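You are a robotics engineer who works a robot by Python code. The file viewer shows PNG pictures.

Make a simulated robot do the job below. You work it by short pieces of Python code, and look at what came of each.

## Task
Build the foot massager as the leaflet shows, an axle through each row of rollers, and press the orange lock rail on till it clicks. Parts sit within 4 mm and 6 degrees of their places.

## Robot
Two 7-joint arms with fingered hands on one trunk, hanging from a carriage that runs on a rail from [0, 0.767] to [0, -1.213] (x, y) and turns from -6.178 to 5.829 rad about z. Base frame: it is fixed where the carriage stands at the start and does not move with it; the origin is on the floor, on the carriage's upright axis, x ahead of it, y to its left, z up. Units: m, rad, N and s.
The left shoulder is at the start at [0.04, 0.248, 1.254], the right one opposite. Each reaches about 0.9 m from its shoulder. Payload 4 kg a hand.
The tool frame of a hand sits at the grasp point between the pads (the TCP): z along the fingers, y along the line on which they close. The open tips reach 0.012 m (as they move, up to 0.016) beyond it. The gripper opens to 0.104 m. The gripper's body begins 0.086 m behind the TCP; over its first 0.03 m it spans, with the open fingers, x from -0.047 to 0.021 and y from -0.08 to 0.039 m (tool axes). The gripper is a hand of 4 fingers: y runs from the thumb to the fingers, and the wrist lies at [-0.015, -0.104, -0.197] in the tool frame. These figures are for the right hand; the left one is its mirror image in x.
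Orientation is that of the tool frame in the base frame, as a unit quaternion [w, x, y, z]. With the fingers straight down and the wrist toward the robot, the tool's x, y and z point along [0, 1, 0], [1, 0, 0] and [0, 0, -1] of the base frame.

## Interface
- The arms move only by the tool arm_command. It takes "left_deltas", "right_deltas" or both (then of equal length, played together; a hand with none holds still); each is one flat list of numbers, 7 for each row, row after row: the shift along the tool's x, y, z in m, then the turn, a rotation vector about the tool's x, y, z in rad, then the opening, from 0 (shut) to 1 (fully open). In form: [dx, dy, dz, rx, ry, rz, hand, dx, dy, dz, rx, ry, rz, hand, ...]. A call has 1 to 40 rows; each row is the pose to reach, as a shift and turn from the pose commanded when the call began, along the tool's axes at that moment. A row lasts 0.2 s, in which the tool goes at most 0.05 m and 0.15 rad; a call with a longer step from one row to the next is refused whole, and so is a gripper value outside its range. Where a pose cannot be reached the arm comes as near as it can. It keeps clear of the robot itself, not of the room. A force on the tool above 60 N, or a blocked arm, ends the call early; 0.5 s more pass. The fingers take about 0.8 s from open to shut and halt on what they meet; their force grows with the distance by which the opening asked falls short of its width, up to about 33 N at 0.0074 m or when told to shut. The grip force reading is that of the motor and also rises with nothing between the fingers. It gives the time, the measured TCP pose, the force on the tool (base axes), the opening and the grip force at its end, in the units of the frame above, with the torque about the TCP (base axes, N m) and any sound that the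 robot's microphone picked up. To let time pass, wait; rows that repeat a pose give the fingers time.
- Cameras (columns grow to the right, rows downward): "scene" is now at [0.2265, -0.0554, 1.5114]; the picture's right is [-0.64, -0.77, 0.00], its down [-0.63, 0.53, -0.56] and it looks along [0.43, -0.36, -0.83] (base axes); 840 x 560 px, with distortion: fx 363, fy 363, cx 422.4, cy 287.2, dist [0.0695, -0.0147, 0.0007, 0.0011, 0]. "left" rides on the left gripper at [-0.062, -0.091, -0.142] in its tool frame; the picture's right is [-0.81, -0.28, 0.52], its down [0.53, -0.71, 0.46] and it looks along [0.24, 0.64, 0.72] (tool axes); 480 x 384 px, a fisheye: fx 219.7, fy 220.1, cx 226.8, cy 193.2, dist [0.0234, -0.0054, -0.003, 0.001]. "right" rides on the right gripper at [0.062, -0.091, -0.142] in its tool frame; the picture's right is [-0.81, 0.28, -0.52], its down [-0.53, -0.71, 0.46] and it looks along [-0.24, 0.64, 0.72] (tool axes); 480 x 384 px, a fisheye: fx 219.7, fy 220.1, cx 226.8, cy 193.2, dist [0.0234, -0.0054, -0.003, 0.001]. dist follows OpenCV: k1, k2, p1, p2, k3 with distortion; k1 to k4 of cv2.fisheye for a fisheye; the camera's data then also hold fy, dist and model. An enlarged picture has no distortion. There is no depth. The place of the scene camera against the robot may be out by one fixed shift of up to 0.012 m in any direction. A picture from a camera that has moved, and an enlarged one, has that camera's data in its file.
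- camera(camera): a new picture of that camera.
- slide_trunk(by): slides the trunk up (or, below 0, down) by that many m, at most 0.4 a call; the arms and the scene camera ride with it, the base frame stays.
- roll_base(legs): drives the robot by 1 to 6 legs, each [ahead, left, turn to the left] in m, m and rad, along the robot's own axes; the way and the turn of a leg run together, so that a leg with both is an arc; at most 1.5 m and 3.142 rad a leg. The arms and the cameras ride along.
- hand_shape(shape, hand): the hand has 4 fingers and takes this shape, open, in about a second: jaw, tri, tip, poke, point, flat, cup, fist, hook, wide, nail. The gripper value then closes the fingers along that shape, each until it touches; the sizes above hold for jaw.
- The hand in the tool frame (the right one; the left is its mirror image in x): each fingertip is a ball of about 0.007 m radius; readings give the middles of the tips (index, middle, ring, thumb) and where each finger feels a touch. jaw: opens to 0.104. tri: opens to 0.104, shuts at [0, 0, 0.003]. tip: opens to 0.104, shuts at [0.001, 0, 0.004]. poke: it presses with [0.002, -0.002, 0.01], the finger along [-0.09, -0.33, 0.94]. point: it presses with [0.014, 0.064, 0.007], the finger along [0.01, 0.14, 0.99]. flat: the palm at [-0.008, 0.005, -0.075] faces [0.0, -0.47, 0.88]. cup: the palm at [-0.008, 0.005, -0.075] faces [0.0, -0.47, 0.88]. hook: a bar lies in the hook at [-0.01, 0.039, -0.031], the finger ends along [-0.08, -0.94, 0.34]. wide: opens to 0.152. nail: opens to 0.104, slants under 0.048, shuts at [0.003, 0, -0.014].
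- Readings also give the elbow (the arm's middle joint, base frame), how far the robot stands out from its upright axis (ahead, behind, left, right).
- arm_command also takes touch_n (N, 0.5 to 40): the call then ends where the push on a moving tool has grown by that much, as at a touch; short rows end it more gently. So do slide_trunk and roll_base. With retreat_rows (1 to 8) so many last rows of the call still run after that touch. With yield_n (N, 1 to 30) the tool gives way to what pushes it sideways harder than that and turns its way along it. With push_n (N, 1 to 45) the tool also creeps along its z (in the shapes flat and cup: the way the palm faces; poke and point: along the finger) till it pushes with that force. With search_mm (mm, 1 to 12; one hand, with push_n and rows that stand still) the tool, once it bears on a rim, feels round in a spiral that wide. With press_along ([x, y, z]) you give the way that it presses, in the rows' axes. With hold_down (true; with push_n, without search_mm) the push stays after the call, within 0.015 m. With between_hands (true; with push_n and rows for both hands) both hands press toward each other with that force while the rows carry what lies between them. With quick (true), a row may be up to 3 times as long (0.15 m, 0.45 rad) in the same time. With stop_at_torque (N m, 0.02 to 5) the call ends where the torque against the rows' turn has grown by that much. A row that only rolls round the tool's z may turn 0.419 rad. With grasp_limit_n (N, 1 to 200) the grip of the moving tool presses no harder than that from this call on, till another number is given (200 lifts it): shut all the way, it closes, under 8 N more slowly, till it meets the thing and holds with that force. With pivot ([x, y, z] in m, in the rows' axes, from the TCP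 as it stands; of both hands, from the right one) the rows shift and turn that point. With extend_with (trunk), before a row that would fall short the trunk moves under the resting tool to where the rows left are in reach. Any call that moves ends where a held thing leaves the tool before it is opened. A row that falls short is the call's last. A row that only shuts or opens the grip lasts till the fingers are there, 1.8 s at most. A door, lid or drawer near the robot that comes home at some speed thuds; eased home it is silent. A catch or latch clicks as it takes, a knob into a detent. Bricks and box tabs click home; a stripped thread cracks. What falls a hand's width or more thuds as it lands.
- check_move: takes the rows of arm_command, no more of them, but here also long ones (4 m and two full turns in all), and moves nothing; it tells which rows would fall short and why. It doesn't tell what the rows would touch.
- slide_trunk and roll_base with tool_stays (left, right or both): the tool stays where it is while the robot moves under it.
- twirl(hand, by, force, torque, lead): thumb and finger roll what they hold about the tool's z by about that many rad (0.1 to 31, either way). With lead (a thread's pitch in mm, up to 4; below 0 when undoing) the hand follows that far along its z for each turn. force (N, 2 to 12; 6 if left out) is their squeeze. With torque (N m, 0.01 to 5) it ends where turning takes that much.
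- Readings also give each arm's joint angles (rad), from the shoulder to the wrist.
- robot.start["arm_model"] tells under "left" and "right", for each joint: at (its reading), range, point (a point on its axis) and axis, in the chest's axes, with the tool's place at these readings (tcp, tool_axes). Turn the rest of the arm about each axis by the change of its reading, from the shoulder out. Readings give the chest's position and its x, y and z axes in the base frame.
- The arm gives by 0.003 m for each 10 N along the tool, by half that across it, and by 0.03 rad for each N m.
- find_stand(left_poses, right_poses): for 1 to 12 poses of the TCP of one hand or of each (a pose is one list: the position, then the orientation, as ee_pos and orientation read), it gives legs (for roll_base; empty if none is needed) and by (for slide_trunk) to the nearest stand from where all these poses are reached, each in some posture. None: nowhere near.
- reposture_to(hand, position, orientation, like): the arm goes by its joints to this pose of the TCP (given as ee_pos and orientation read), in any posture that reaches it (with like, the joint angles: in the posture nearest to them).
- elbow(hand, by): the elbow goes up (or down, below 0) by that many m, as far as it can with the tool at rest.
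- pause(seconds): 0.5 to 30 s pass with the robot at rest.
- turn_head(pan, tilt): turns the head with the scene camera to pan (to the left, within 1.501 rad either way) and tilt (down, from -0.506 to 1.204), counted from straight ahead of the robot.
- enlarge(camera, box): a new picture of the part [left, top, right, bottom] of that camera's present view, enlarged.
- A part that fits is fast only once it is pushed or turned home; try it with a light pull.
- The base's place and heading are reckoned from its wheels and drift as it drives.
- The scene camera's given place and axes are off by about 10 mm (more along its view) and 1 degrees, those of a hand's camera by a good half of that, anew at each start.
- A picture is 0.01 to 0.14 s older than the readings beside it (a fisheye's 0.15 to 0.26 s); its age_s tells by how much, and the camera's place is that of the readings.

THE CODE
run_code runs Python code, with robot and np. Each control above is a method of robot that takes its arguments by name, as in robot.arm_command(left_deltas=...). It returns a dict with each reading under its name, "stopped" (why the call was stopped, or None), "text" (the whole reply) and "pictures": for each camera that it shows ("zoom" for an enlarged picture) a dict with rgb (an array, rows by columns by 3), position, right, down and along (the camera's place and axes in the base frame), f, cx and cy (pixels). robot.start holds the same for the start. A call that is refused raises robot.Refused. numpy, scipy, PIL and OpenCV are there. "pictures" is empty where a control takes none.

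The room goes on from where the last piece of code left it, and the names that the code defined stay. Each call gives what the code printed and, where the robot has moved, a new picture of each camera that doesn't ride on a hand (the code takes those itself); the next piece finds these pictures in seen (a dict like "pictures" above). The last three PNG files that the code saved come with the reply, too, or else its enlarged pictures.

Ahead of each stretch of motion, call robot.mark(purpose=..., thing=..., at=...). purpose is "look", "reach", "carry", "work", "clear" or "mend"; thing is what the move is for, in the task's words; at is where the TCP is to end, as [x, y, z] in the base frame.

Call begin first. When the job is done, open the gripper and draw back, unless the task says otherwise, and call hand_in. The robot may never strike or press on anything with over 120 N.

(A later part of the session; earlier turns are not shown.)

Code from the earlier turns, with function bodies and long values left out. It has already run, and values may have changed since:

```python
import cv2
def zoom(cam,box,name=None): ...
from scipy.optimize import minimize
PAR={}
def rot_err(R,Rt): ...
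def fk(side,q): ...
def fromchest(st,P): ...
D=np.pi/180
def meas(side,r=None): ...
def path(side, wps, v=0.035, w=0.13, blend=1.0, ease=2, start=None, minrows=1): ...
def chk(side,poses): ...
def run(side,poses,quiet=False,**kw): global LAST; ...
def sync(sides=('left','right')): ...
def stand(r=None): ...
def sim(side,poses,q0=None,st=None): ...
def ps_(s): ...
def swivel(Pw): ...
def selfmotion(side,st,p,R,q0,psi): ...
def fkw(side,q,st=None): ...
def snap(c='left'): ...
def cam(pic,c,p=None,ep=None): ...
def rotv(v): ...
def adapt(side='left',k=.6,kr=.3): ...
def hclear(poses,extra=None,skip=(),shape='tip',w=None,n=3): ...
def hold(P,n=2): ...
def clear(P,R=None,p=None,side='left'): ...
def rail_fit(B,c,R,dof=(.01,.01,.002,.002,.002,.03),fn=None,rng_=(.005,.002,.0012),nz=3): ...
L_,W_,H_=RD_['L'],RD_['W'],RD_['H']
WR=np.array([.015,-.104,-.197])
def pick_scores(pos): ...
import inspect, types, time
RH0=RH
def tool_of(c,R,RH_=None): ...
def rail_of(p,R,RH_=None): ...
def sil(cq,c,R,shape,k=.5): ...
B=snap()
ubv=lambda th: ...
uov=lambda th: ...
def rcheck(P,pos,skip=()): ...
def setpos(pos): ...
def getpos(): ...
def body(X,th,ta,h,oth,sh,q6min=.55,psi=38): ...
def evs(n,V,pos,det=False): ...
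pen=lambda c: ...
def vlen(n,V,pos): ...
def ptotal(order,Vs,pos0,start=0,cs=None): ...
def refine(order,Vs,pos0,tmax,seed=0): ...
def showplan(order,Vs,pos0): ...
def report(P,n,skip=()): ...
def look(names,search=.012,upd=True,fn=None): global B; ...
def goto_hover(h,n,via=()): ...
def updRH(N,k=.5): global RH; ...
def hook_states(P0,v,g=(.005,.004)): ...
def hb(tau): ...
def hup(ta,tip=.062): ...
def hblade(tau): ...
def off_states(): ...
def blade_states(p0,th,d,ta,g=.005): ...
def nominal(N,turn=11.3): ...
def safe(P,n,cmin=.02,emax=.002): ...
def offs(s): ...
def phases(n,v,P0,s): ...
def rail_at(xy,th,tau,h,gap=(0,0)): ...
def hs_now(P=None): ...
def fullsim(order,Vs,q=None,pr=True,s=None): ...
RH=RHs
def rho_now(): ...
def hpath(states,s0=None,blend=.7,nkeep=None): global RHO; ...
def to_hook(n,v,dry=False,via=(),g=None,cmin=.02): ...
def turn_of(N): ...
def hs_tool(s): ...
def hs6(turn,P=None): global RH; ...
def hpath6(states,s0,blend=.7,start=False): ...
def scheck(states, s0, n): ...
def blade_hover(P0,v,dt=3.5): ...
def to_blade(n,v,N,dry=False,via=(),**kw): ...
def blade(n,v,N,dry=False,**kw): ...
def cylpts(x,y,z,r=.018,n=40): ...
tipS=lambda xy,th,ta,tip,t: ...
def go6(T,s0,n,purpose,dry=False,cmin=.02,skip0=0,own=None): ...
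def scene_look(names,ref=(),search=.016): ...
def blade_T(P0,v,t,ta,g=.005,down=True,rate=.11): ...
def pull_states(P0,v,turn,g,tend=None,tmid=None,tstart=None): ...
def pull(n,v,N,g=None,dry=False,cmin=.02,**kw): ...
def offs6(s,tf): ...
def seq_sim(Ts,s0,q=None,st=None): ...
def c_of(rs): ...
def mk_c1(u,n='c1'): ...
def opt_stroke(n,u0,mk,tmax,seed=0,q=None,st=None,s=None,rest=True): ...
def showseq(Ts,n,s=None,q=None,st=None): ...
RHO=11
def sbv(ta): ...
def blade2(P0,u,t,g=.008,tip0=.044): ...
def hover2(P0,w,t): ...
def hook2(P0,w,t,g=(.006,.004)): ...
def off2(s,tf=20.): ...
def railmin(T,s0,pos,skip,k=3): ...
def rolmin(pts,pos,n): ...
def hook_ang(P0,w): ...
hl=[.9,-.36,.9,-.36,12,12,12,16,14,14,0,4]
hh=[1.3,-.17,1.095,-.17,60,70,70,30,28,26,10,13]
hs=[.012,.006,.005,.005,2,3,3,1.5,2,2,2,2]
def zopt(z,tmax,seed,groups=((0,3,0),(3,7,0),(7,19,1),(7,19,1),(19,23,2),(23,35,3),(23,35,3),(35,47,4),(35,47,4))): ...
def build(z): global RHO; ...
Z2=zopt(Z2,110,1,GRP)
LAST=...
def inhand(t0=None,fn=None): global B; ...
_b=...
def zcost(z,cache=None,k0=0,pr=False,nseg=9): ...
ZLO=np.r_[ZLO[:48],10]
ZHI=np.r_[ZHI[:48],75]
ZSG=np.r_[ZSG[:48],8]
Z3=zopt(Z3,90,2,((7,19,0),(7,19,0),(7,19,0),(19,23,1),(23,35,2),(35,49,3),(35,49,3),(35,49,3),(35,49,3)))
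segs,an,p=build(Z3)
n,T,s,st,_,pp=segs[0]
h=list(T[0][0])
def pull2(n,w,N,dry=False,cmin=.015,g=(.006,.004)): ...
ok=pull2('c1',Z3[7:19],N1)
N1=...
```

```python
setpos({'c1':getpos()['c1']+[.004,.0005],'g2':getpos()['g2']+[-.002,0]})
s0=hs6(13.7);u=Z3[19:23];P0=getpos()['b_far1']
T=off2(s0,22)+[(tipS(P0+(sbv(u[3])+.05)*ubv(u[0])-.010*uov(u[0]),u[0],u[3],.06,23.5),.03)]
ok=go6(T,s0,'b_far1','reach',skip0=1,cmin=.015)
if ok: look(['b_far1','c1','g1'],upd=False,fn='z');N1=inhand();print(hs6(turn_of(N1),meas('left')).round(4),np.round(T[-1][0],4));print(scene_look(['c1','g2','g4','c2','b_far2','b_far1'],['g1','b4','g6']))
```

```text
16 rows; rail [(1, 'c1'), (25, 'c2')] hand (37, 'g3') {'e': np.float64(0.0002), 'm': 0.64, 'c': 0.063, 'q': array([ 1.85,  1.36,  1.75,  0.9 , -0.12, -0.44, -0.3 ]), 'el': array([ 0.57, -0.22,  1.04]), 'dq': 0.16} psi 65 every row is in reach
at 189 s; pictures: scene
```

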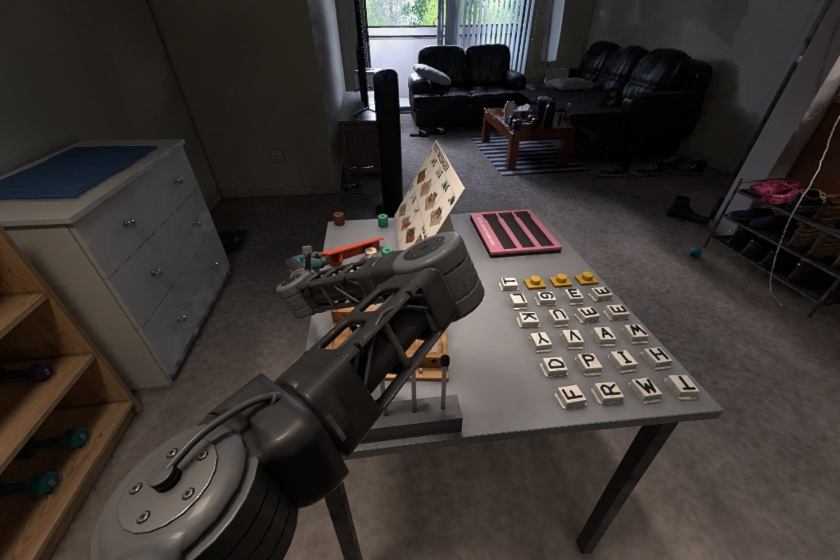

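```python
def off2(s,tf=22.):
    o=-(.010*ubv(s[2])+.005*uov(s[2]));ta=s[3]+tf-s[5];return [(tipS(s[:2]+o*.8,s[2],s[3]+1,0.001,s[5]+1),.008),(tipS(s[:2]+o*1.0,s[2],ta,.002,tf),.014),(tipS(s[:2]+o*1.3,s[2],ta,.058,tf+.5),.016)]
T=off2(s0,22)+[(tipS(P0+(sbv(u[3])+.05)*ubv(u[0])-.010*uov(u[0]),u[0],u[3],.06,23.5),.03)]
ok=go6(T,s0,'b_far1','reach',skip0=1,cmin=.015)
if ok: look(['b_far1','c1','g1'],upd=False,fn='z');N1=inhand();print(hs6(turn_of(N1),meas('left')).round(4),np.round(T[-1][0],4));print(scene_look(['c1','g2','g4','c2','b_far2','b_far1'],['g1','b4','g6']))
```

```text
16 rows; rail [(2, 'c1'), (26, 'c2')] hand (37, 'g3') {'e': np.float64(0.0002), 'm': 0.64, 'c': 0.063, 'q': array([ 1.85,  1.36,  1.75,  0.9 , -0.12, -0.44, -0.3 ]), 'el': array([ 0.57, -0.22,  1.04]), 'dq': 0.16} psi 65 every row is in reach
t192.5 stop=None pos=[ 1.0818 -0.019   0.9162] err=[2.  0.5 0.7] rerr=[-0.   0.1 -0.1] F=[0.2, 0.0, -0.5] w=0.0001 g=33.0 q=[1.829, 1.367, 1.772, 0.894, -0.131, -0.44, -0.286] el=[0.574, -0.2146, 1.0441] chest=[0.0007, -0.1551, 1.0394]
    ['left_touch: [[-0.0092, -0.0013, 0.0032], [0.0094, -0.0017, 0.0037], -, [0.0004, -0.0071, 0.0019]]', "left joints allow a turn about the tool's z of: [0.873, 0.0]"]
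b_far1 [2.2 7. ] 0.056 6.5 ok | g1 [5.2 6.2] 0.051 6.5 ok | 
rail shift [-0.7 -0.5  0.4] turn [ 0.86 -0.65 -0.42] sd [0.7 0.4 0.4] 420 0.12
turn in hand [ 1.1 24.3  1.9] tip foot [ 1.2832 -0.1374  0.0552] tips [[124.0, -18.0, 28.0], [118.0, -18.0, 10.0], [121.0, -4.0, 20.0]]
[ 1.2066 -0.1208 29.2086 21.0333  0.077  24.3482] [ 1.2063 -0.1213 28.9227 20.0991  0.0792 23.5   ]
c1 [7.6 4.2] 0.053 6.5 ok | g2 [5.5 3.9] 0.058 6.5 ok | g4 [5.5 5.2] 0.059 6.5 ok | c2 [5.4 5.2] 0.05 6.5 ok | b_far2 [-10.4  -7.1] 0.013 6.2 ok | b_far1 [6.7 4.5] 0.054 6.5 ok | g1 [6.9 2.7] 0.057 6.5 ok | b4 [5.2 2.2] 0.059 6.5 ok | g6 [4.9 1.9] 0.058 6.5 ok | 
{'c1': array([ 1.04260671, -0.29080814]), 'g2': array([ 1.03554969, -0.33972918]), 'g4': array([ 0.9645878 , -0.32600917]), 'c2': array([ 0.95531201, -0.23563933]), 'b_far2': array([ 1.0234856 , -0.19873148]), 'b_far1': array([ 1.30205, -0.1828 ])}
at 192 s; pictures: scene, z.png
```

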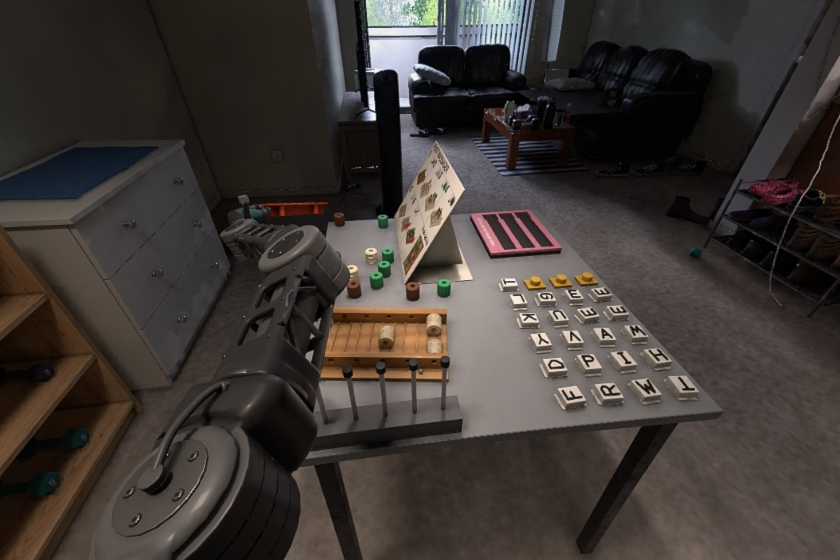

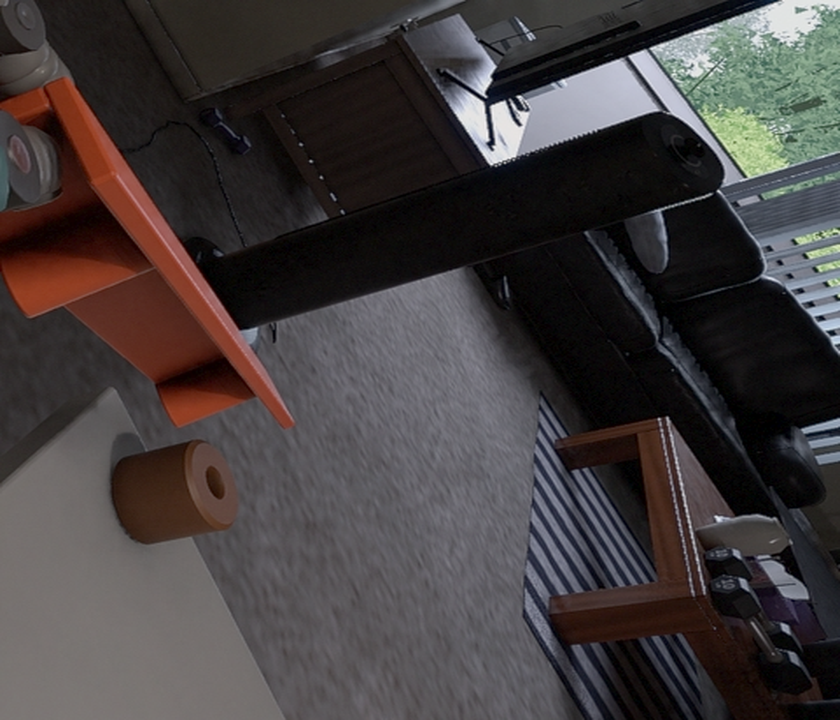

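```python
setpos({'c1':np.array([1.042,-.2912]),'g2':np.array([1.0355,-.3405]),'c2':np.array([.9553,-.237]),'g4':np.array([.9646,-.3275])})
updRH(nominal(N1),.4);t=turn_of(N1);s0=hs6(t);P0=getpos()['b_far1']+[.002,.0065];u=Z3[19:23].copy();u[2]+=.006
T,P1,pp=blade2(P0,u,t,g=.009,tip0=.046);T+=[(hover2(P1,Z3[23:35],T[-1][0][5]+.5),.025)];T[-1][0][4]+=.004;print(P1)
ok=go6(T,s0,'b_far1','work',cmin=.015)
if ok: setpos({'b_far1':P1});look(['b_far1','c1','g1'],upd=False,fn='z');N1=inhand();print(hs6(turn_of(N1),meas('left')).round(4),np.round(T[-1][0],4))
```

```text
[ 1.24807903 -0.25316492]
20 rows; rail [(52, 'g1'), (102, 'b_far2')] hand (98, 'g3') {'e': np.float64(0.0353), 'm': 0.0, 'c': 0.031, 'q': array([ 2.97,  1.67,  0.65,  0.03, -2.86, -0.17,  2.43]), 'el': array([ 0.57, -0.15,  0.99]), 'dq': 1.33} psi -117 left hand would fall short: row 4, 5 (row 4: the arm is stretched; short by 0.004 m and 0.0 rad; another posture of the arm reaches the last pose; with extend_with the robot looks for a place from which the rows are in reach)
at 192 s; pictures: scene
```

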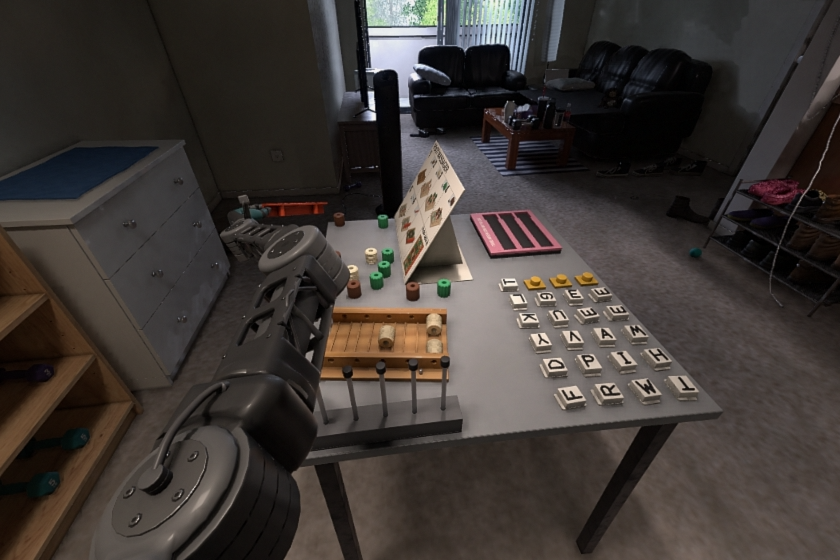

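```python
def segcost(n,T,s,st,pos_,pp,q,first,pr=False,cm=.028):
    rm=railmin(T,s,pos_,(n,));ro=rolmin(pp,pos_,n);P=hpath6(T,s,start=not first);r=sim('left',P,q,st);q4=min(x[0][3] for x in r['T'])
    c=pen(rm).sum()+pen(ro).sum()+r['e']*300+max(0,cm-r['c'])*25+max(0,.12-r['m'])*3+max(0,r['dq']-.27)*2+max(0,.3-q4)*3+len(P)*.003
    if pr:print(n,len(P),'rail',round(rm.min()*1000),'rol',round(ro.min()*1000),'e',r['e'],'m',r['m'],'arm',r['c'],'dq',r['dq'],'q4',round(q4,2),'psi',[round(swivel(x[2])) for x in r['T']][::4],np.round(pp[-1],3))
    return c,r['T'][-1][0]
def hill(f,x,lo,hi,sg,tmax,seed=0,pm=.25):
    r=np.random.default_rng(seed);c=f(x);t0=time.time();it=0
    while time.time()-t0<tmax:
        m=r.random(len(x))<pm
        if not m.any():continue
        it+=1;w=np.clip(x+r.normal(0,1,len(x))*sg*r.choice([.3,.7,1.4])*m,lo,hi);cw=f(w)
        if cw<c:x,c=w,cw
    print(it,round(c,3),x.round(3).tolist());return x
def f_b(x,pr=False):
    pos=getpos();T,P1,pp=blade2(P0,x[:4],t,g=.008,tip0=.046);w=x[4:];T+=[(hover2(P1,w,T[-1][0][5]+.5),.025)];c1_,q=segcost('b_far1',T,s0,stand(),pos,pp,np.array(LAST['left_joint angles']),True,pr)
    c2_,q=segcost('b_far1',hook2(P1,w,T[-1][0][5]),np.array(T[-1][0]),stand(),pos,[P1,w[:2],w[2:4]],q,False,pr);pos['b_far1']=w[2:4];pos['g1']=np.array([1.089,-.343]);ps=pick_scores(pos)
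    if pr:print(hook_ang(P1,w),[(n,round(s*1000),y) for n,s,y,ph in ps])
    return c1_+c2_+pen(hook_ang(P1,w))+pen(np.array([a[1] for a in ps])).sum()
x=np.r_[24,45,.095,20,Z3[23:35]];x=hill(f_b,x,ZLO[19:35],ZHI[19:35],ZSG[19:35],50);f_b(x,True);XB=x
```

```text
328 0.633 [27.456, 43.005, 0.098, 19.173, 1.221, -0.259, 1.095, -0.241, 27.968, 38.3, 43.475, 26.368, 20.446, 23.772, 9.411, 8.595]
b_far1 21 rail 47 rol 43 e 0.0002 m 0.33 arm 0.048 dq 0.34 q4 0.36 psi [63, 27, 35, 42, 57, 59] [ 1.247 -0.258]
b_far1 16 rail 11 rol 37 e 0.0002 m 0.15 arm 0.029 dq 0.18 q4 0.36 psi [61, 74, 66, 80] [ 1.095 -0.241]
0.012077362350753873 [('c2', 15, -90.0), ('c1', 5, -45.0), ('g3', 29, -75.0), ('g6', 19, 25.0), ('g5', 6, -95.0), ('g4', 11, -90.0), ('g2', 17, -40.0), ('g1', 15, -45.0), ('b3', 50, -100.0), ('b_far2', 40, -50.0), ('b_far1', 18, -25.0), ('b4', 17, -60.0)]
at 192 s; pictures: none, as the robot has not moved
```

```python
T,P1,pp=blade2(P0,XB[:4],t,g=.008,tip0=.046);T+=[(hover2(P1,XB[4:],T[-1][0][5]+.5),.025)];T[-1][0][4]+=.003
ok=go6(T,s0,'b_far1','work',cmin=.015)
if ok: setpos({'b_far1':P1});look(['b_far1','c1','g1'],upd=False,fn='z');N1=inhand();print(hs6(turn_of(N1),meas('left')).round(4),np.round(T[-1][0],4))
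```

```text
21 rows; rail [(47, 'g1'), (94, 'b_far2')] hand (86, 'g3') {'e': np.float64(0.0003), 'm': 0.33, 'c': 0.048, 'q': array([ 1.72,  1.33,  2.  ,  0.49, -0.26,  0.04, -0.26]), 'el': array([ 0.57, -0.23,  1.03]), 'dq': 0.34} psi 58 every row is in reach
t197.3 stop=None pos=[ 1.1357 -0.1623  0.9328] err=[-0.5  0.7 -1.3] rerr=[-0.1  0.4 -0.1] F=[0.1, -0.2, -0.3] w=0.0002 g=32.8 q=[1.733, 1.337, 1.993, 0.489, -0.202, 0.042, -0.332] el=[0.5762, -0.2274, 1.0323] chest=[0.0007, -0.1552, 1.0394]
    ['left_touch: [[-0.0091, -0.0011, 0.0031], [0.0093, -0.0019, 0.0017], -, [-0.0001, -0.0066, 0.0019]]', "left joints allow a turn about the tool's z of: [0.0, 0.0]"]
b_far1 [-0.5 -0.7] 0.057 6.5 ok | g1 [-1.6 -0.4] 0.056 6.5 ok | 
rail shift [-0.3 -0.7  0.3] turn [ 0.4  -0.18 -0.27] sd [0.7 0.4 0.4] 440 0.13
turn in hand [ 0.8 27.5  2.8] tip foot [ 1.3277 -0.2706  0.0467] tips [[125.0, -18.0, 27.0], [119.0, -17.0, 11.0], [122.0, -3.0, 19.0]]
[ 1.2514 -0.2574 28.3638 27.5333  0.0732 27.5077] [ 1.2546 -0.2582 27.9683 26.3675  0.0779 26.6334]
at 197 s; pictures: scene, z.png
```

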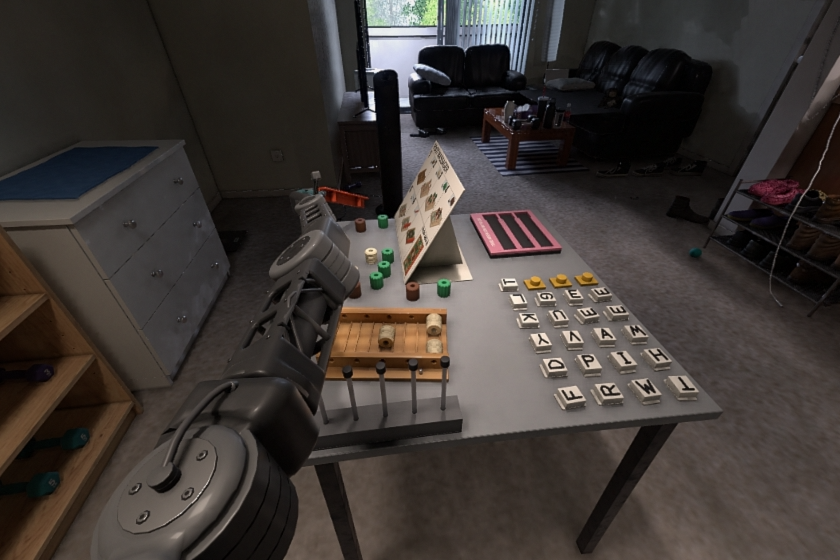

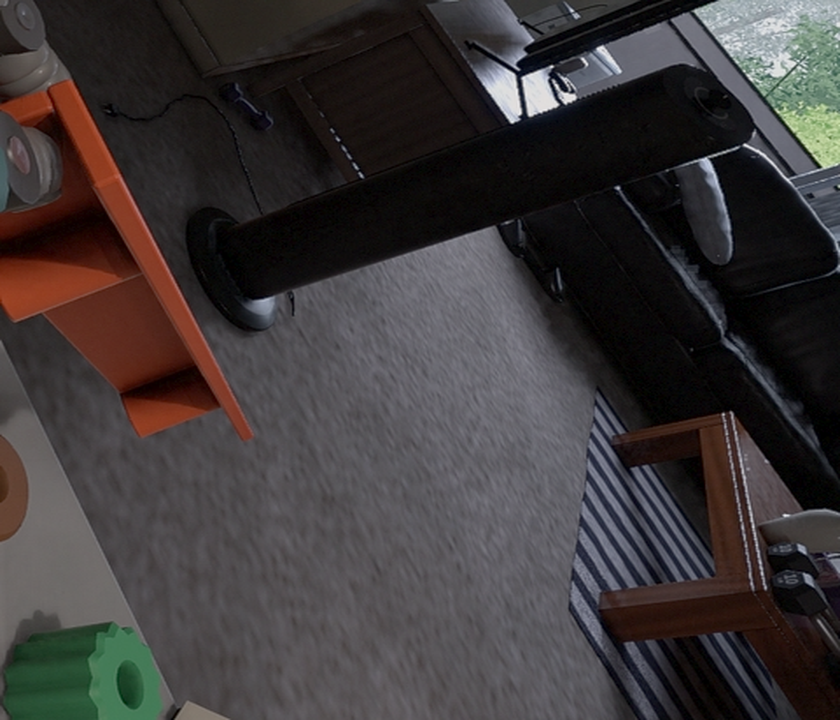

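```python
setpos({'b_far1':getpos()['b_far1']+[-.0005,-.0007]});updRH(nominal(N1),.3);t=turn_of(N1);s0=hs6(t);P1=getpos()['b_far1']
def f_h(w,pr=False,n='b_far1'):
    pos=getpos();c,q=segcost(n,hook2(P1,w,t),s0,stand(),pos,[P1,w[:2],w[2:4]],np.array(LAST['left_joint angles']),True,pr);pos[n]=w[2:4]
    if n!='g1':pos['g1']=np.array([1.089,-.343])
    ps=pick_scores(pos)
    if pr:print(hook_ang(P1,w),[(n,round(s*1000),y) for n,s,y,ph in ps])
    return c+pen(hook_ang(P1,w))+pen(np.array([a[1] for a in ps])).sum()
lo=np.array(hl,float);hi=np.array(hh,float);lo[11]=20;hi[11]=23;hi[10]=18;hi[2]=1.091;w=np.clip(XB[4:],lo,hi);w[9]=16;w[10]=12
w=hill(f_h,w,lo,hi,np.array(hs),30);f_h(w,True)
ok=pull2('b_far1',w,N1)
if ok: look(['b_far1','c1','g2','b_far2','g1'],upd=False,fn='z');N1=inhand()
```

```text
626 0.371 [1.224, -0.261, 1.091, -0.241, 28.178, 38.535, 42.26, 27.003, 17.643, 25.524, 15.168, 21.755]
b_far1 16 rail 11 rol 34 e 0.0002 m 0.13 arm 0.029 dq 0.21 q4 0.35 psi [60, 73, 54, 79] [ 1.091 -0.241]
0.011843143738863958 [('c2', 15, -90.0), ('c1', 5, -45.0), ('g3', 29, -75.0), ('g6', 19, 25.0), ('g5', 6, -95.0), ('g4', 11, -90.0), ('g2', 17, -40.0), ('g1', 15, -45.0), ('b3', 50, -100.0), ('b_far2', 37, -55.0), ('b_far1', 28, -25.0), ('b4', 17, -60.0)]
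descent [(6, 'b_far1'), (7, 'table'), (50, 'g1')]
16 rows; rail [(10, 'g1'), (24, 'b_far2')] hand (72, 'b_far2') {'e': np.float64(0.0002), 'm': 0.13, 'c': 0.029, 'q': array([ 1.54,  1.03,  1.73,  1.35, -0.59, -0.84,  0.08]), 'el': array([ 0.55, -0.32,  1.03]), 'dq': 0.21} psi 84 every row is in reach
t201.3 stop=None pos=[ 1.0007 -0.1193  0.8792] err=[ 1.4 -1.2 -0.6] rerr=[ 0.1 -0.5 -0.1] F=[0.4, 0.4, 1.2] w=0.0001 g=33.1 q=[1.518, 1.023, 1.74, 1.349, -0.576, -0.845, 0.082] el=[0.5459, -0.3241, 1.0239] chest=[0.0009, -0.1552, 1.0394]
    ['left_touch: [[-0.0082, -0.0018, 0.0014], [0.0104, -0.0008, 0.0029], -, [0.0018, -0.0073, 0.0017]]', "left joints allow a turn about the tool's z of: [1.92, -1.396]"]
nest at [ 1.09300e+00 -2.42100e-01  4.21899e+01  2.52619e+01  2.53000e-02
  5.75290e+00]
b_far1 [ 8.3 -7.6] 0.025 7.1 ok | c1 [ 0.8 -1.3] 0.058 6.5 ok | g2 [ 0.5 -0.5] 0.059 6.5 ok | b_far2 [-0.8  2. ] 0.059 6.5 ok | g1 [-0.8 -0.4] 0.053 6.5 ok | 
rail shift [-0.1 -0.6  0.6] turn [ 0.71 -1.15 -0.61] sd [0.6 0.5 0.6] 264 0.35
turn in hand [2.4 9.5 2.5] tip foot [ 1.1505 -0.2786 -0.0106] tips [[122.0, -19.0, 27.0], [122.0, -19.0, 10.0], [122.0, -6.0, 17.0]]
at 201 s; pictures: scene, z.png
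```

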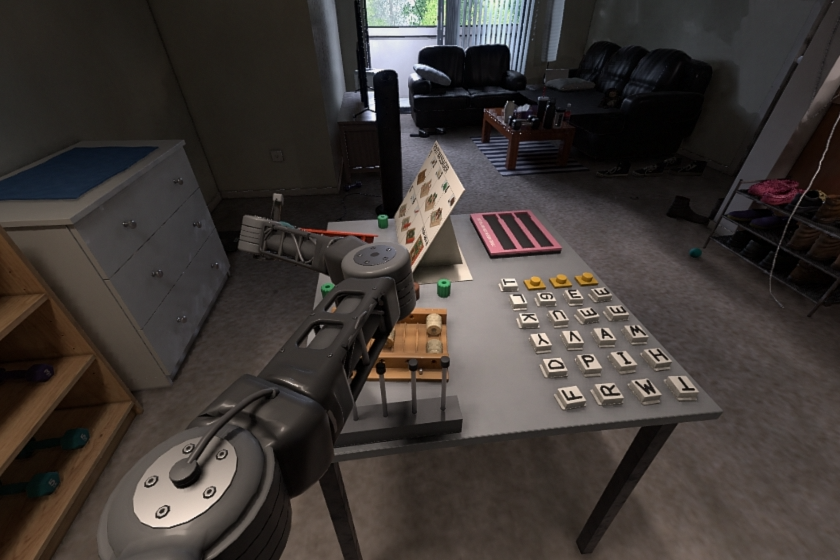

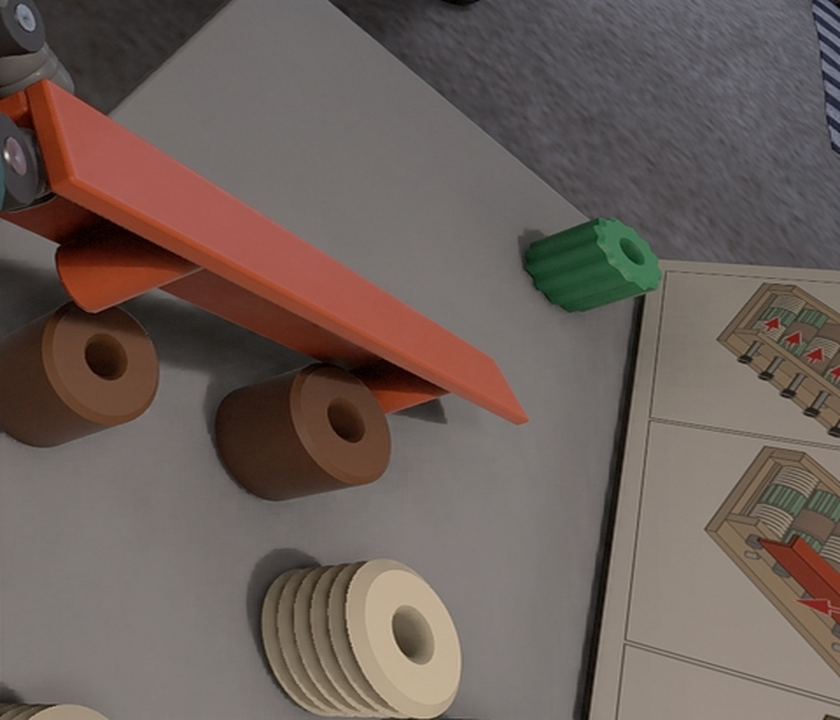

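```python
_s=inspect.getsource(inhand).replace("for b in (-1,0,1)]","for b in range(-12,13,2)]").replace("25*u[1]**2","2*u[1]**2").replace("10*u[2]**2","4*u[2]**2").replace("range(0,32,1)","range(-2,34,2)").replace("((g_-b_)/(r_-b_+4)<.33)","((g_-b_)<.33*(r_-b_+4))");exec(_s)
N1=inhand(fn='rf');o=look(['b_far1'],search=.025,upd=False);print(o)
c,R=rail_of(*meas('left'),N1);print(np.degrees(np.arctan2(R[1,0],R[0,0])),np.degrees(np.arcsin(R[2,0])),np.degrees(np.arctan2(R[2,1],R[2,2])),LAST['left_fingertips'],LAST['left_torque'])
```

```text
rail shift [ 0.1 -0.3  0.1] turn [-0.77  0.38 -0.14] sd [0.6 0.4 0.6] 302 0.17
turn in hand [6.1 7.2 5.9] tip foot [ 1.1454e+00 -2.9170e-01 -8.0000e-04] tips [[123.0, -16.0, 27.0], [123.0, -16.0, 10.0], [121.0, -3.0, 18.0]]
b_far1 [-11.5 -12.1] 0.054 6.5 ok | 
{'b_far1': array([ 1.08156082, -0.25411218,  0.78980479])}
131.2615353856224 25.87079139521282 10.98402561881741 [[-0.0083, 0.0025, 0.0022], [0.0087, 0.0027, 0.0029], [0.0248, -0.0038, -0.0651], [0.001, -0.0105, 0.0023]] [-0.19, -0.15, 0.02]
at 201 s; pictures: rf.png
```

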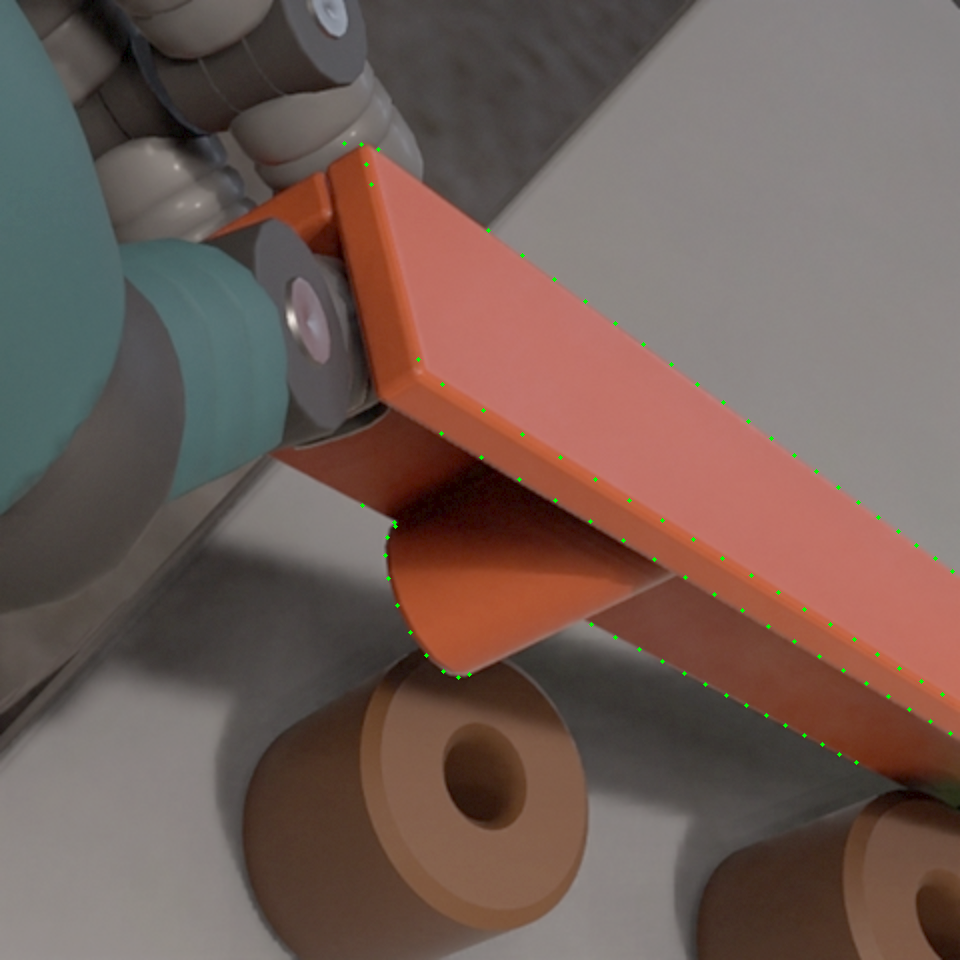

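```python
setpos({'b_far1':o['b_far1'][:2]});RHO0=RHO;sA=hs6(6.5);Toff=off2(sA,22);PA=hpath6(Toff,sA);rA=sim('left',PA);qA=rA['T'][-1][0];print(ps_(rA));PAend=PA[-1];P1=getpos()['g1']
def mk_g(x):
    global RHO
    dy,dz,RHO=x[:3];w=x[4:];h=hover2(P1,w,23.5);h[4]+=.008;pre=np.array(h)+[*(x[3]*ubv(w[4])+[0,-dy]),0,0,-dz,-.5];return pre,h,hook2(P1,w,23.7)
def f_g(x,pr=False):
    pre,h,T=mk_g(x);w=x[4:];st=stand();st2=(st[0]+x[0],st[1],st[2]+x[1]);pos=getpos()
    Pp=path('left',[(*hs_tool(pre),0.,.8)],start=PAend,w=.11);r=sim('left',Pp,qA);q=r['T'][-1][0];cb=min(clear(fkw('left',q,(st[0]+x[0]*k,st[1],st2[2]))[2]) for k in(0,.5,1));c=r['e']*300+max(0,.028-min(r['c'],cb))*25+max(0,r['dq']-.27)*2+max(0,.12-r['m'])*3
    s=pre+[0,x[0],0,0,x[1],0];c2,q=segcost('g1',[(h,.025)]+T,s,st2,pos,[P1,w[:2],w[2:4]],q,False,pr);pos['g1']=w[2:4];ps=pick_scores(pos)
    if pr:print(ps_(r),round(swivel(r['T'][-1][2])),cb,hook_ang(P1,w),[(n,round(s*1000),y) for n,s,y,ph in ps])
    return c+c2+pen(hook_ang(P1,w))+pen(np.array([a[1] for a in ps if a[0]!='c1'])).sum()+abs(x[1])*3
lo=np.r_[-.2,0,8,.02,hl];hi=np.r_[-.05,.05,28,.08,hh];hi[6]=1.092;hi[15]=8;lo[15]=0;sg=np.r_[.015,.006,2,.01,hs];XG=[]
for rho in (14,22):
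    x=np.r_[-.125,0.,rho,.04,1.24,-.341,1.089,-.344,18,31,30,22,22,24,1,6];x=hill(f_g,x,lo,hi,sg,45);XG.append((f_g(x,True),x))
RHO=RHO0
```

```text
{'e': np.float64(0.0002), 'm': 0.83, 'c': 0.054, 'q': array([ 1.59,  1.04,  1.42,  1.18, -0.8 , -0.85,  0.48]), 'el': array([ 0.55, -0.32,  1.05]), 'dq': 0.05}
407 2.229 [-0.128, 0.0, 15.402, 0.072, 1.247, -0.341, 1.089, -0.341, 14.491, 30.539, 31.072, 18.162, 22.491, 25.479, 0.042, 0.0]
g1 22 rail 17 rol 18 e 0.0018 m 0.0 arm 0.005 dq 0.37 q4 0.18 psi [83, 59, 89, 72, 80, 85] [ 1.089 -0.341]
{'e': np.float64(0.0), 'm': 0.7, 'c': 0.03, 'q': array([ 1.39,  0.94,  1.87,  1.14, -0.44, -0.09,  0.57]), 'el': array([ 0.53, -0.34,  1.  ]), 'dq': 0.09} 86 0.030346910722836337 0.012663893199440722 [('c2', 15, -90.0), ('c1', -2, -35.0), ('g3', 29, -75.0), ('g6', 19, 25.0), ('g5', 6, -95.0), ('g4', 11, -90.0), ('g2', 16, -35.0), ('g1', 11, -20.0), ('b3', 50, -100.0), ('b_far2', 42, -45.0), ('b_far1', 49, -30.0), ('b4', 17, -60.0)]
379 2.289 [-0.121, 0.0, 12.657, 0.051, 1.247, -0.346, 1.09, -0.344, 14.961, 28.999, 34.672, 19.97, 28.0, 25.46, 4.796, 8.0]
g1 22 rail 8 rol 19 e 0.0017 m 0.0 arm 0.008 dq 0.42 q4 0.18 psi [75, 67, 80, 37, 18, 16] [ 1.09  -0.344]
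{'e': np.float64(0.0), 'm': 0.69, 'c': 0.045, 'q': array([ 1.48,  1.02,  1.87,  0.99, -0.66, -0.01,  0.63]), 'el': array([ 0.54, -0.32,  1.02]), 'dq': 0.12} 80 0.04411849584360206 0.00872470399149622 [('c2', 15, -90.0), ('c1', -2, -35.0), ('g3', 29, -75.0), ('g6', 19, 25.0), ('g5', 6, -95.0), ('g4', 11, -90.0), ('g2', 17, -40.0), ('g1', 12, -35.0), ('b3', 50, -100.0), ('b_far2', 42, -45.0), ('b_far1', 49, -30.0), ('b4', 17, -60.0)]
at 201 s; pictures: none, as the robot has not moved
```

```python
def mk_g(x):
    global RHO
    dy,dz,RHO=x[:3];w=x[4:16];h=tipS(P1-(.0045*ubv(w[4])+.005*uov(w[4])),w[4],w[7],.04,23.);pre=np.array(h)+[*(x[3]*ubv(w[4])+[0,-dy]),0,0,.02-dz,-.5];return pre,h,hook2(P1,w,23.2,(.004,.004))
def f_g(x,pr=False):
    pre,h,T=mk_g(x);w=x[4:16];st=stand();st2=(st[0]+x[0],st[1],st[2]+x[1]);pos=getpos()
    Pp=path('left',[(*hs_tool(pre),0.,.8)],start=PAend,w=.11);r=sim('left',Pp,qA);q=r['T'][-1][0]
    if len(x)>16:q=selfmotion('left',st,*Pp[-1][:2],q,x[16])[0]
    cb=min(clear(fkw('left',q,(st[0]+x[0]*k,st[1],st2[2]))[2]) for k in(0,.5,1));c=r['e']*300+max(0,.015-min(r['c'],cb))*25+max(0,r['dq']-.27)*2+max(0,.12-r['m'])*3
    s=pre+[0,x[0],0,0,x[1],0];c2,q=segcost('g1',[(h,.02)]+T,s,st2,pos,[P1,w[:2],w[2:4]],q,False,pr,cm=.015);pos['g1']=w[2:4];ps=pick_scores(pos)
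    if pr:print(ps_(r),round(swivel(r['T'][-1][2])),round(cb,3),hook_ang(P1,w).round(4),[(n,round(s*1000),y) for n,s,y,ph in ps if n in('g1','g2')])
    return c+c2+pen(hook_ang(P1,w))+pen(np.array([a[1] for a in ps if a[0]!='c1'])).sum()+abs(x[1])*3
lo=np.r_[-.2,-.02,8,.02,hl];lo[8]=8;lo[15]=0;XG=[]
for k,(rho,ta) in enumerate(((16,18),(22,16),(26,18))):
    x=np.r_[-.135,0.,rho,.05,1.245,-.342,1.089,-.342,13,30,31,ta,22,25,0,3];x=hill(f_g,x,lo,hi,sg,35,k);XG.append((f_g(x,True),x))
RHO=RHO0
```

```text
429 0.641 [-0.121, -0.008, 14.598, 0.059, 1.244, -0.342, 1.092, -0.342, 15.346, 32.47, 31.142, 19.097, 23.398, 26.0, 3.21, 6.133]
g1 22 rail 14 rol 21 e 0.0002 m 0.0 arm 0.015 dq 0.26 q4 0.35 psi [79, 51, 67, 48, 81, 85] [ 1.092 -0.342]
{'e': np.float64(0.0), 'm': 0.73, 'c': 0.047, 'q': array([ 1.5 ,  0.99,  1.83,  1.08, -0.63, -0.07,  0.64]), 'el': array([ 0.54, -0.33,  1.02]), 'dq': 0.11} 81 0.039 0.0143 [('g2', 17, -40.0), ('g1', 12, -25.0)]
464 0.53 [-0.128, -0.02, 16.223, 0.08, 1.245, -0.341, 1.09, -0.346, 15.91, 28.292, 29.696, 17.724, 24.19, 23.863, 0.0, 1.394]
g1 21 rail 14 rol 19 e 0.0001 m 0.09 arm 0.009 dq 0.2 q4 0.42 psi [84, 61, 65, 65, 89, 93] [ 1.09  -0.346]
{'e': np.float64(0.0), 'm': 0.76, 'c': 0.04, 'q': array([ 1.45,  0.93,  1.8 ,  1.22, -0.46, -0.18,  0.56]), 'el': array([ 0.53, -0.35,  1.01]), 'dq': 0.09} 86 0.021 0.0124 [('g2', 17, -40.0), ('g1', 12, -35.0)]
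397 0.772 [-0.122, -0.02, 19.23, 0.049, 1.243, -0.345, 1.092, -0.346, 14.231, 29.438, 34.151, 16.592, 22.696, 22.693, 2.403, 6.355]
g1 21 rail 10 rol 19 e 0.0002 m 0.0 arm 0.012 dq 0.24 q4 0.41 psi [70, 45, 58, 48, 76, 80] [ 1.092 -0.346]
{'e': np.float64(0.0), 'm': 0.72, 'c': 0.061, 'q': array([ 1.63,  1.02,  1.85,  1.03, -0.78,  0.01,  0.75]), 'el': array([ 0.54, -0.33,  1.04]), 'dq': 0.12} 73 0.043 0.0116 [('g2', 17, -40.0), ('g1', 12, -35.0)]
at 201 s; pictures: none, as the robot has not moved
```

```python
x=XG[0][1].copy();x[1]=0;RHO=RHO0;PA=hpath6(Toff,sA);pre,h,T=mk_g(x);pre[4]+=.004
P=path('left',[(*hs_tool(pre),0.,.8)],start=PA[-1],w=.11);P=PA[:-1]+P;r=sim('left',P);print(len(P),ps_(r),hclear(P,shape='tri',w=.01,n=2),chk('left',P).split('\n')[0])
RHsv=RH;RH=nominal(RH,22.5);print(rcheck(P[len(PA)-1:],getpos()));RH=RHsv
robot.mark(purpose='reach',thing='far green roller (with the rail as a hook)',at=P[-1][0].tolist());ok=run('left',hold(P,1));adapt(k=.4,kr=.4)
look(['b_far1','c1','g1'],upd=False,fn='z');N1=inhand();print(scene_look(['c1','g2','b_far2','b_far1'],['b4','g6']))
```

```text
19 {'e': np.float64(0.0002), 'm': 0.72, 'c': 0.044, 'q': array([ 1.48,  0.99,  1.85,  1.07, -0.61, -0.07,  0.63]), 'el': array([ 0.54, -0.33,  1.02]), 'dq': 0.11} [(97, 'b_far2', 0, 14), (103, 'g3', 18, 11)] every row is in reach
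[(55, 'table'), (66, 'b_far1'), (68, 'g1')]
t206.5 stop=None pos=[ 1.067  -0.1235  0.9149] err=[ 0.8  0.8 -0.7] rerr=[0.1 0.  0.2] F=[-0.8, 0.1, -0.5] w=0.0001 g=32.4 q=[1.487, 0.986, 1.845, 1.072, -0.614, -0.063, 0.628] el=[0.539, -0.3336, 1.0171] chest=[0.0009, -0.1552, 1.0394]
    ['left_touch: [[-0.0084, -0.0012, 0.0032], [0.0077, -0.0034, 0.0033], -, [-0.0002, -0.0067, 0.0023]]', "left joints allow a turn about the tool's z of: [2.618, -0.175]"]
b_far1 [ 0.8 -2.2] 0.059 6.5 ok | g1 [ 2.5 -2.9] 0.054 6.5 ok | 
rail shift [-0.2 -0.8  0.4] turn [ 0.    0.02 -0.05] sd [0.7 0.3 0.4] 432 0.21
turn in hand [ 2.2 25.2 -0.6] tip foot [ 1.2887 -0.2009  0.0546] tips [[125.0, -18.0, 27.0], [120.0, -18.0, 10.0], [122.0, -4.0, 18.0]]
c1 [-0.8  4.3] 0.008 6.2 WEAK | g2 [-7.7 13.9] 0.006 6.5 WEAK | b_far2 [ 2.2 13.2] 0.022 6.5 ok | b_far1 [ 10.8 -11.1] 0.023 6.2 ok | b4 [ -2.7 -13.8] 0.015 6.2 ok | g6 [4.8 2.2] 0.058 6.8 ok | 
{'b_far2': array([ 1.0407356 , -0.17040648]), 'b_far1': array([ 1.09131082, -0.25943718])}
at 206 s; pictures: scene, z.png
```

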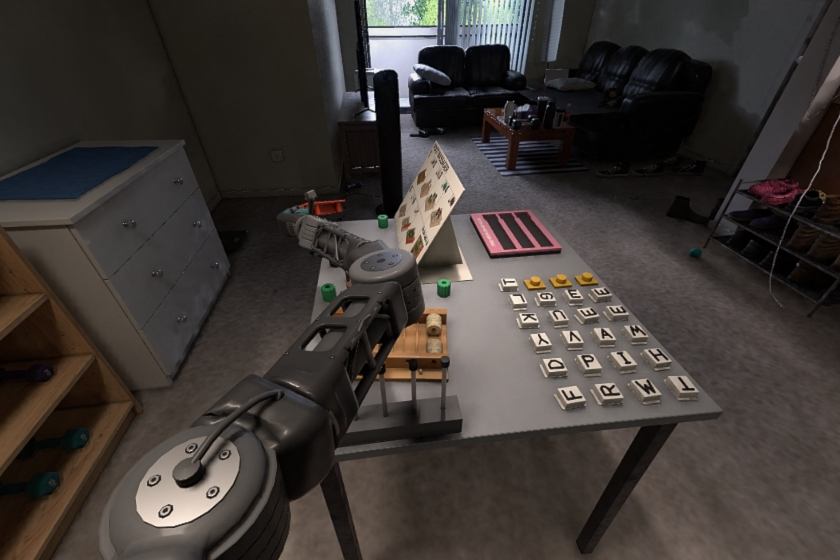

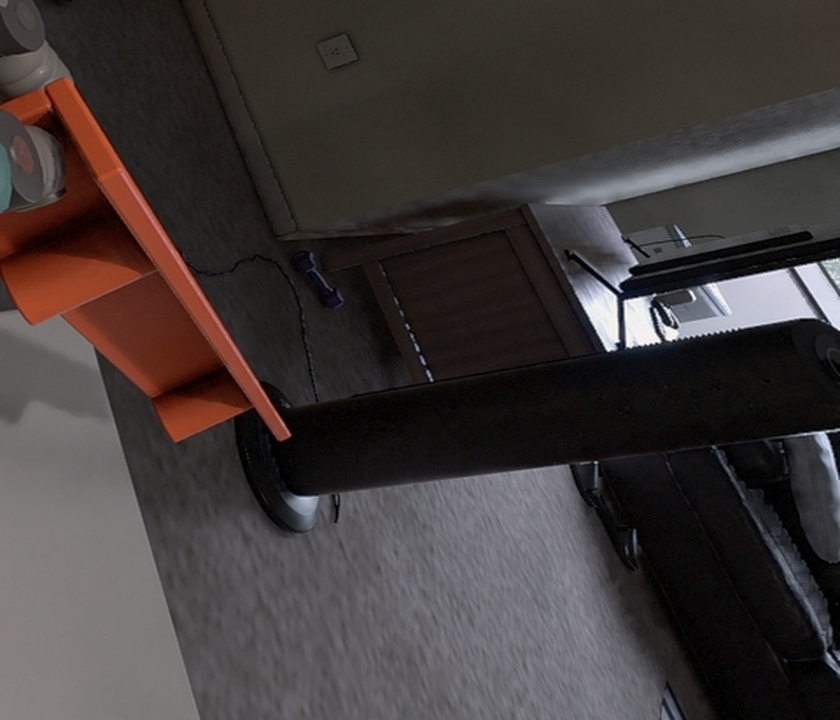

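```python
updRH(nominal(N1),.5);s=hs6(turn_of(N1)+.3,meas('left'));Pb=[(*tool_of(*rail_at(s[:2]+[0,-.121*k],s[2],s[3],s[4])),0) for k in np.linspace(0,1,14)];print(rcheck(Pb,getpos()))
q=np.array(LAST['left_joint angles']);st=stand();print([round(clear(fkw('left',q,(st[0]-d,st[1],st[2]))[2]),3) for d in (0,.06,.121)])
if rcheck(Pb,getpos())[0][0]>10:
    LAST=robot.roll_base(legs=[[.121,-.0033,0]]);print(LAST['stopped'],LAST['chest position'],LAST['chest axes'][0]);sync()
    look(['b_far2','b_far1','c1','g1','g2','g4','c2'],upd=False,fn='z');N1=inhand();print(scene_look(['g1','b_far1','g6','b4','g3','b3']))
```

```text
[(16, 'g1'), (52, 'table'), (82, 'leaflet')]
[np.float64(0.045), np.float64(0.045), np.float64(0.046)]
None [0.0006, -0.2766, 1.0382] [0.0252, -0.9997, 0.0006]
b_far2 [ 8.2 -4.3] 0.003 6.2 WEAK | b_far1 [ 0.2 -4.1] 0.059 6.5 ok | c1 [ 2.  -5.2] 0.059 6.5 ok | g1 [ 1.6 -4.3] 0.059 6.5 ok | g2 [ 1.7 -4.3] 0.059 6.5 ok | g4 [ 1.9 -3.8] 0.06 6.5 ok | c2 [-4.7 -8.2] 0.004 6.2 WEAK | 
rail shift [-0.  -0.5  0.3] turn [-0.15 -0.06 -0.36] sd [0.7 0.3 0.4] 432 0.23
turn in hand [ 1.8 24.9 -0.9] tip foot [ 1.2887 -0.3204  0.0551] tips [[124.0, -17.0, 27.0], [120.0, -17.0, 10.0], [122.0, -2.0, 19.0]]
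g1 [6.6 3.7] 0.056 6.5 ok | b_far1 [ 3.1 -4.1] 0.035 6.2 ok | g6 [ -1.4 -12.8] 0.019 6.5 ok | b4 [-12.3   9.7] 0.003 6.8 WEAK | g3 [4.9 6.1] 0.058 6.5 ok | b3 [5.7 5.2] 0.053 6.5 ok | 
{'g1': array([ 1.27170117, -0.33190431]), 'b_far1': array([ 1.08466082, -0.25821218]), 'g6': array([ 0.85369515, -0.49106684]), 'g3': array([ 0.88164868, -0.17502148]), 'b3': array([ 0.88684355, -0.23953888])}
at 208 s; pictures: scene, z.png
```

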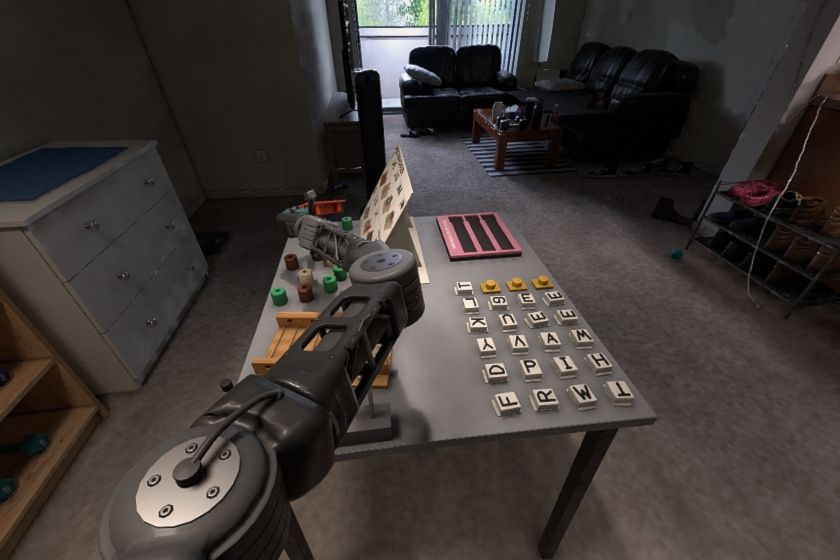

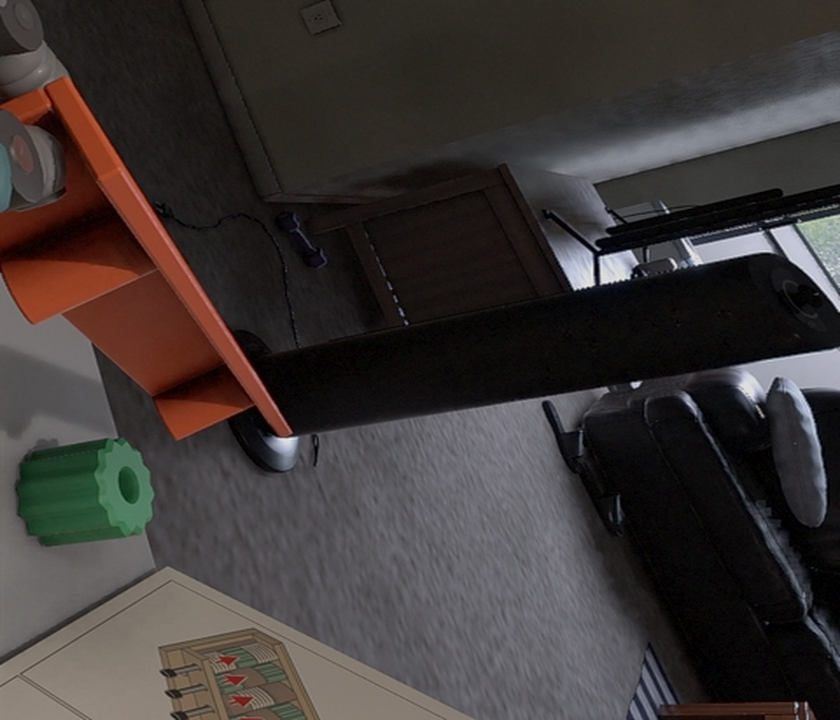

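```python
updRH(nominal(N1),.5);t=turn_of(N1);s0=hs6(t);G1=getpos()['g1'].copy();P1=G1+[.0015,-.003]
def mk_g2(x,t):
    global RHO
    RHO=x[0];w=x[1:];return tipS(P1-(.0045*ubv(w[4])+.005*uov(w[4])),w[4],w[7],.04,t+.4),hook2(P1,w,t+.5,(.004,.004))
def f_g2(x,pr=False):
    h,T=mk_g2(x,t);w=x[1:];pos=getpos();pos={k:v+[.0015,-.003] for k,v in pos.items()};c,q=segcost('g1',[(h,.018)]+T,s0,stand(),pos,[P1+[0,.003],w[:2]+[0,.003],w[2:4]+[0,.003]],np.array(LAST['left_joint angles']),True,pr,cm=.015);pos['g1']=w[2:4];ps=pick_scores({k:v-[.0015,-.003] for k,v in pos.items()})
    if pr:print(hook_ang(P1,w).round(4),[(n,round(s*1000),y) for n,s,y,ph in ps if n in('g1','g2')])
    return c+pen(hook_ang(P1,w))+pen(np.array([a[1] for a in ps if a[0]!='c1'])).sum()
lo=np.r_[12,hl];hi=np.r_[22,hh];lo[5]=8;lo[12]=0;hi[12]=8;hi[3]=1.092;x2=np.r_[x[2],x[4:16]];x2[[2,4]]-=.003;x2[8]+=1
x2=hill(f_g2,x2,lo,hi,np.r_[1.5,hs],60,3);f_g2(x2,True);h,T=mk_g2(x2,t)
```

```text
610 2.484 [14.127, 1.244, -0.345, 1.092, -0.346, 15.08, 29.863, 29.854, 19.911, 23.335, 25.736, 3.598, 5.132]
g1 21 rail 13 rol 19 e 0.0036 m 0.0 arm 0.005 dq 0.39 q4 0.18 psi [80, 69, 87, 72, 84, 87] [ 1.092 -0.343]
0.0125 [('g2', 17, -40.0), ('g1', 12, -35.0)]
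at 208 s; pictures: none, as the robot has not moved
```

```python
sh=fromchest(stand(),np.array([[.04,.2483,0]]))[0];print(sh);Rsv=RHO
for RHO in (14,20,26,32):
    for th in (8,12,16):
        print(RHO,th,[ (lambda p,R:(round(float(np.linalg.norm(p+R@WR-sh))*1000),round(float((p+R@WR)[2])*1000)))(*hs_tool(np.array(tipS(P1-(.004*ubv(th)+.004*uov(th)),th,ta,tip,t+.9)))) for ta,tip in((14,.003),(18,.003),(22,.003),(26,.003),(14,.012),(10,.014))])
RHO=Rsv
for q4 in (.03,.18,.25,.3,.35,.4):
    Pq=fk('left',np.array([0,0,0,q4,0,0,0.]))[2];print(q4,round(np.linalg.norm(Pq[5]-Pq[1])*1000,1),end='; ')
```

```text
[ 0.24922913 -0.31033025  1.0382    ]
14 8 [(692, 833), (689, 863), (689, 893), (692, 922), (689, 842), (694, 814)]
14 12 [(688, 833), (685, 863), (685, 893), (688, 922), (685, 842), (691, 814)]
14 16 [(687, 833), (684, 863), (684, 893), (687, 922), (684, 842), (690, 814)]
20 8 [(691, 845), (689, 875), (691, 904), (696, 933), (688, 854), (692, 826)]
20 12 [(687, 845), (685, 875), (687, 904), (691, 933), (685, 854), (688, 826)]
20 16 [(686, 845), (684, 875), (685, 904), (690, 933), (683, 854), (687, 826)]
26 8 [(691, 857), (690, 886), (693, 915), (699, 944), (688, 866), (691, 838)]
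26 12 [(686, 857), (686, 886), (689, 915), (695, 944), (684, 866), (687, 838)]
26 16 [(685, 857), (684, 886), (687, 915), (693, 944), (683, 866), (685, 838)]
32 8 [(690, 869), (692, 898), (696, 927), (703, 955), (688, 878), (689, 850)]
32 12 [(686, 869), (687, 898), (692, 927), (699, 955), (684, 878), (685, 850)]
32 16 [(685, 869), (686, 898), (690, 927), (697, 955), (683, 878), (684, 850)]
0.03 676.8; 0.18 678.8; 0.25 678.4; 0.3 677.6; 0.35 676.4; 0.4 674.7;
at 208 s; pictures: none, as the robot has not moved
```

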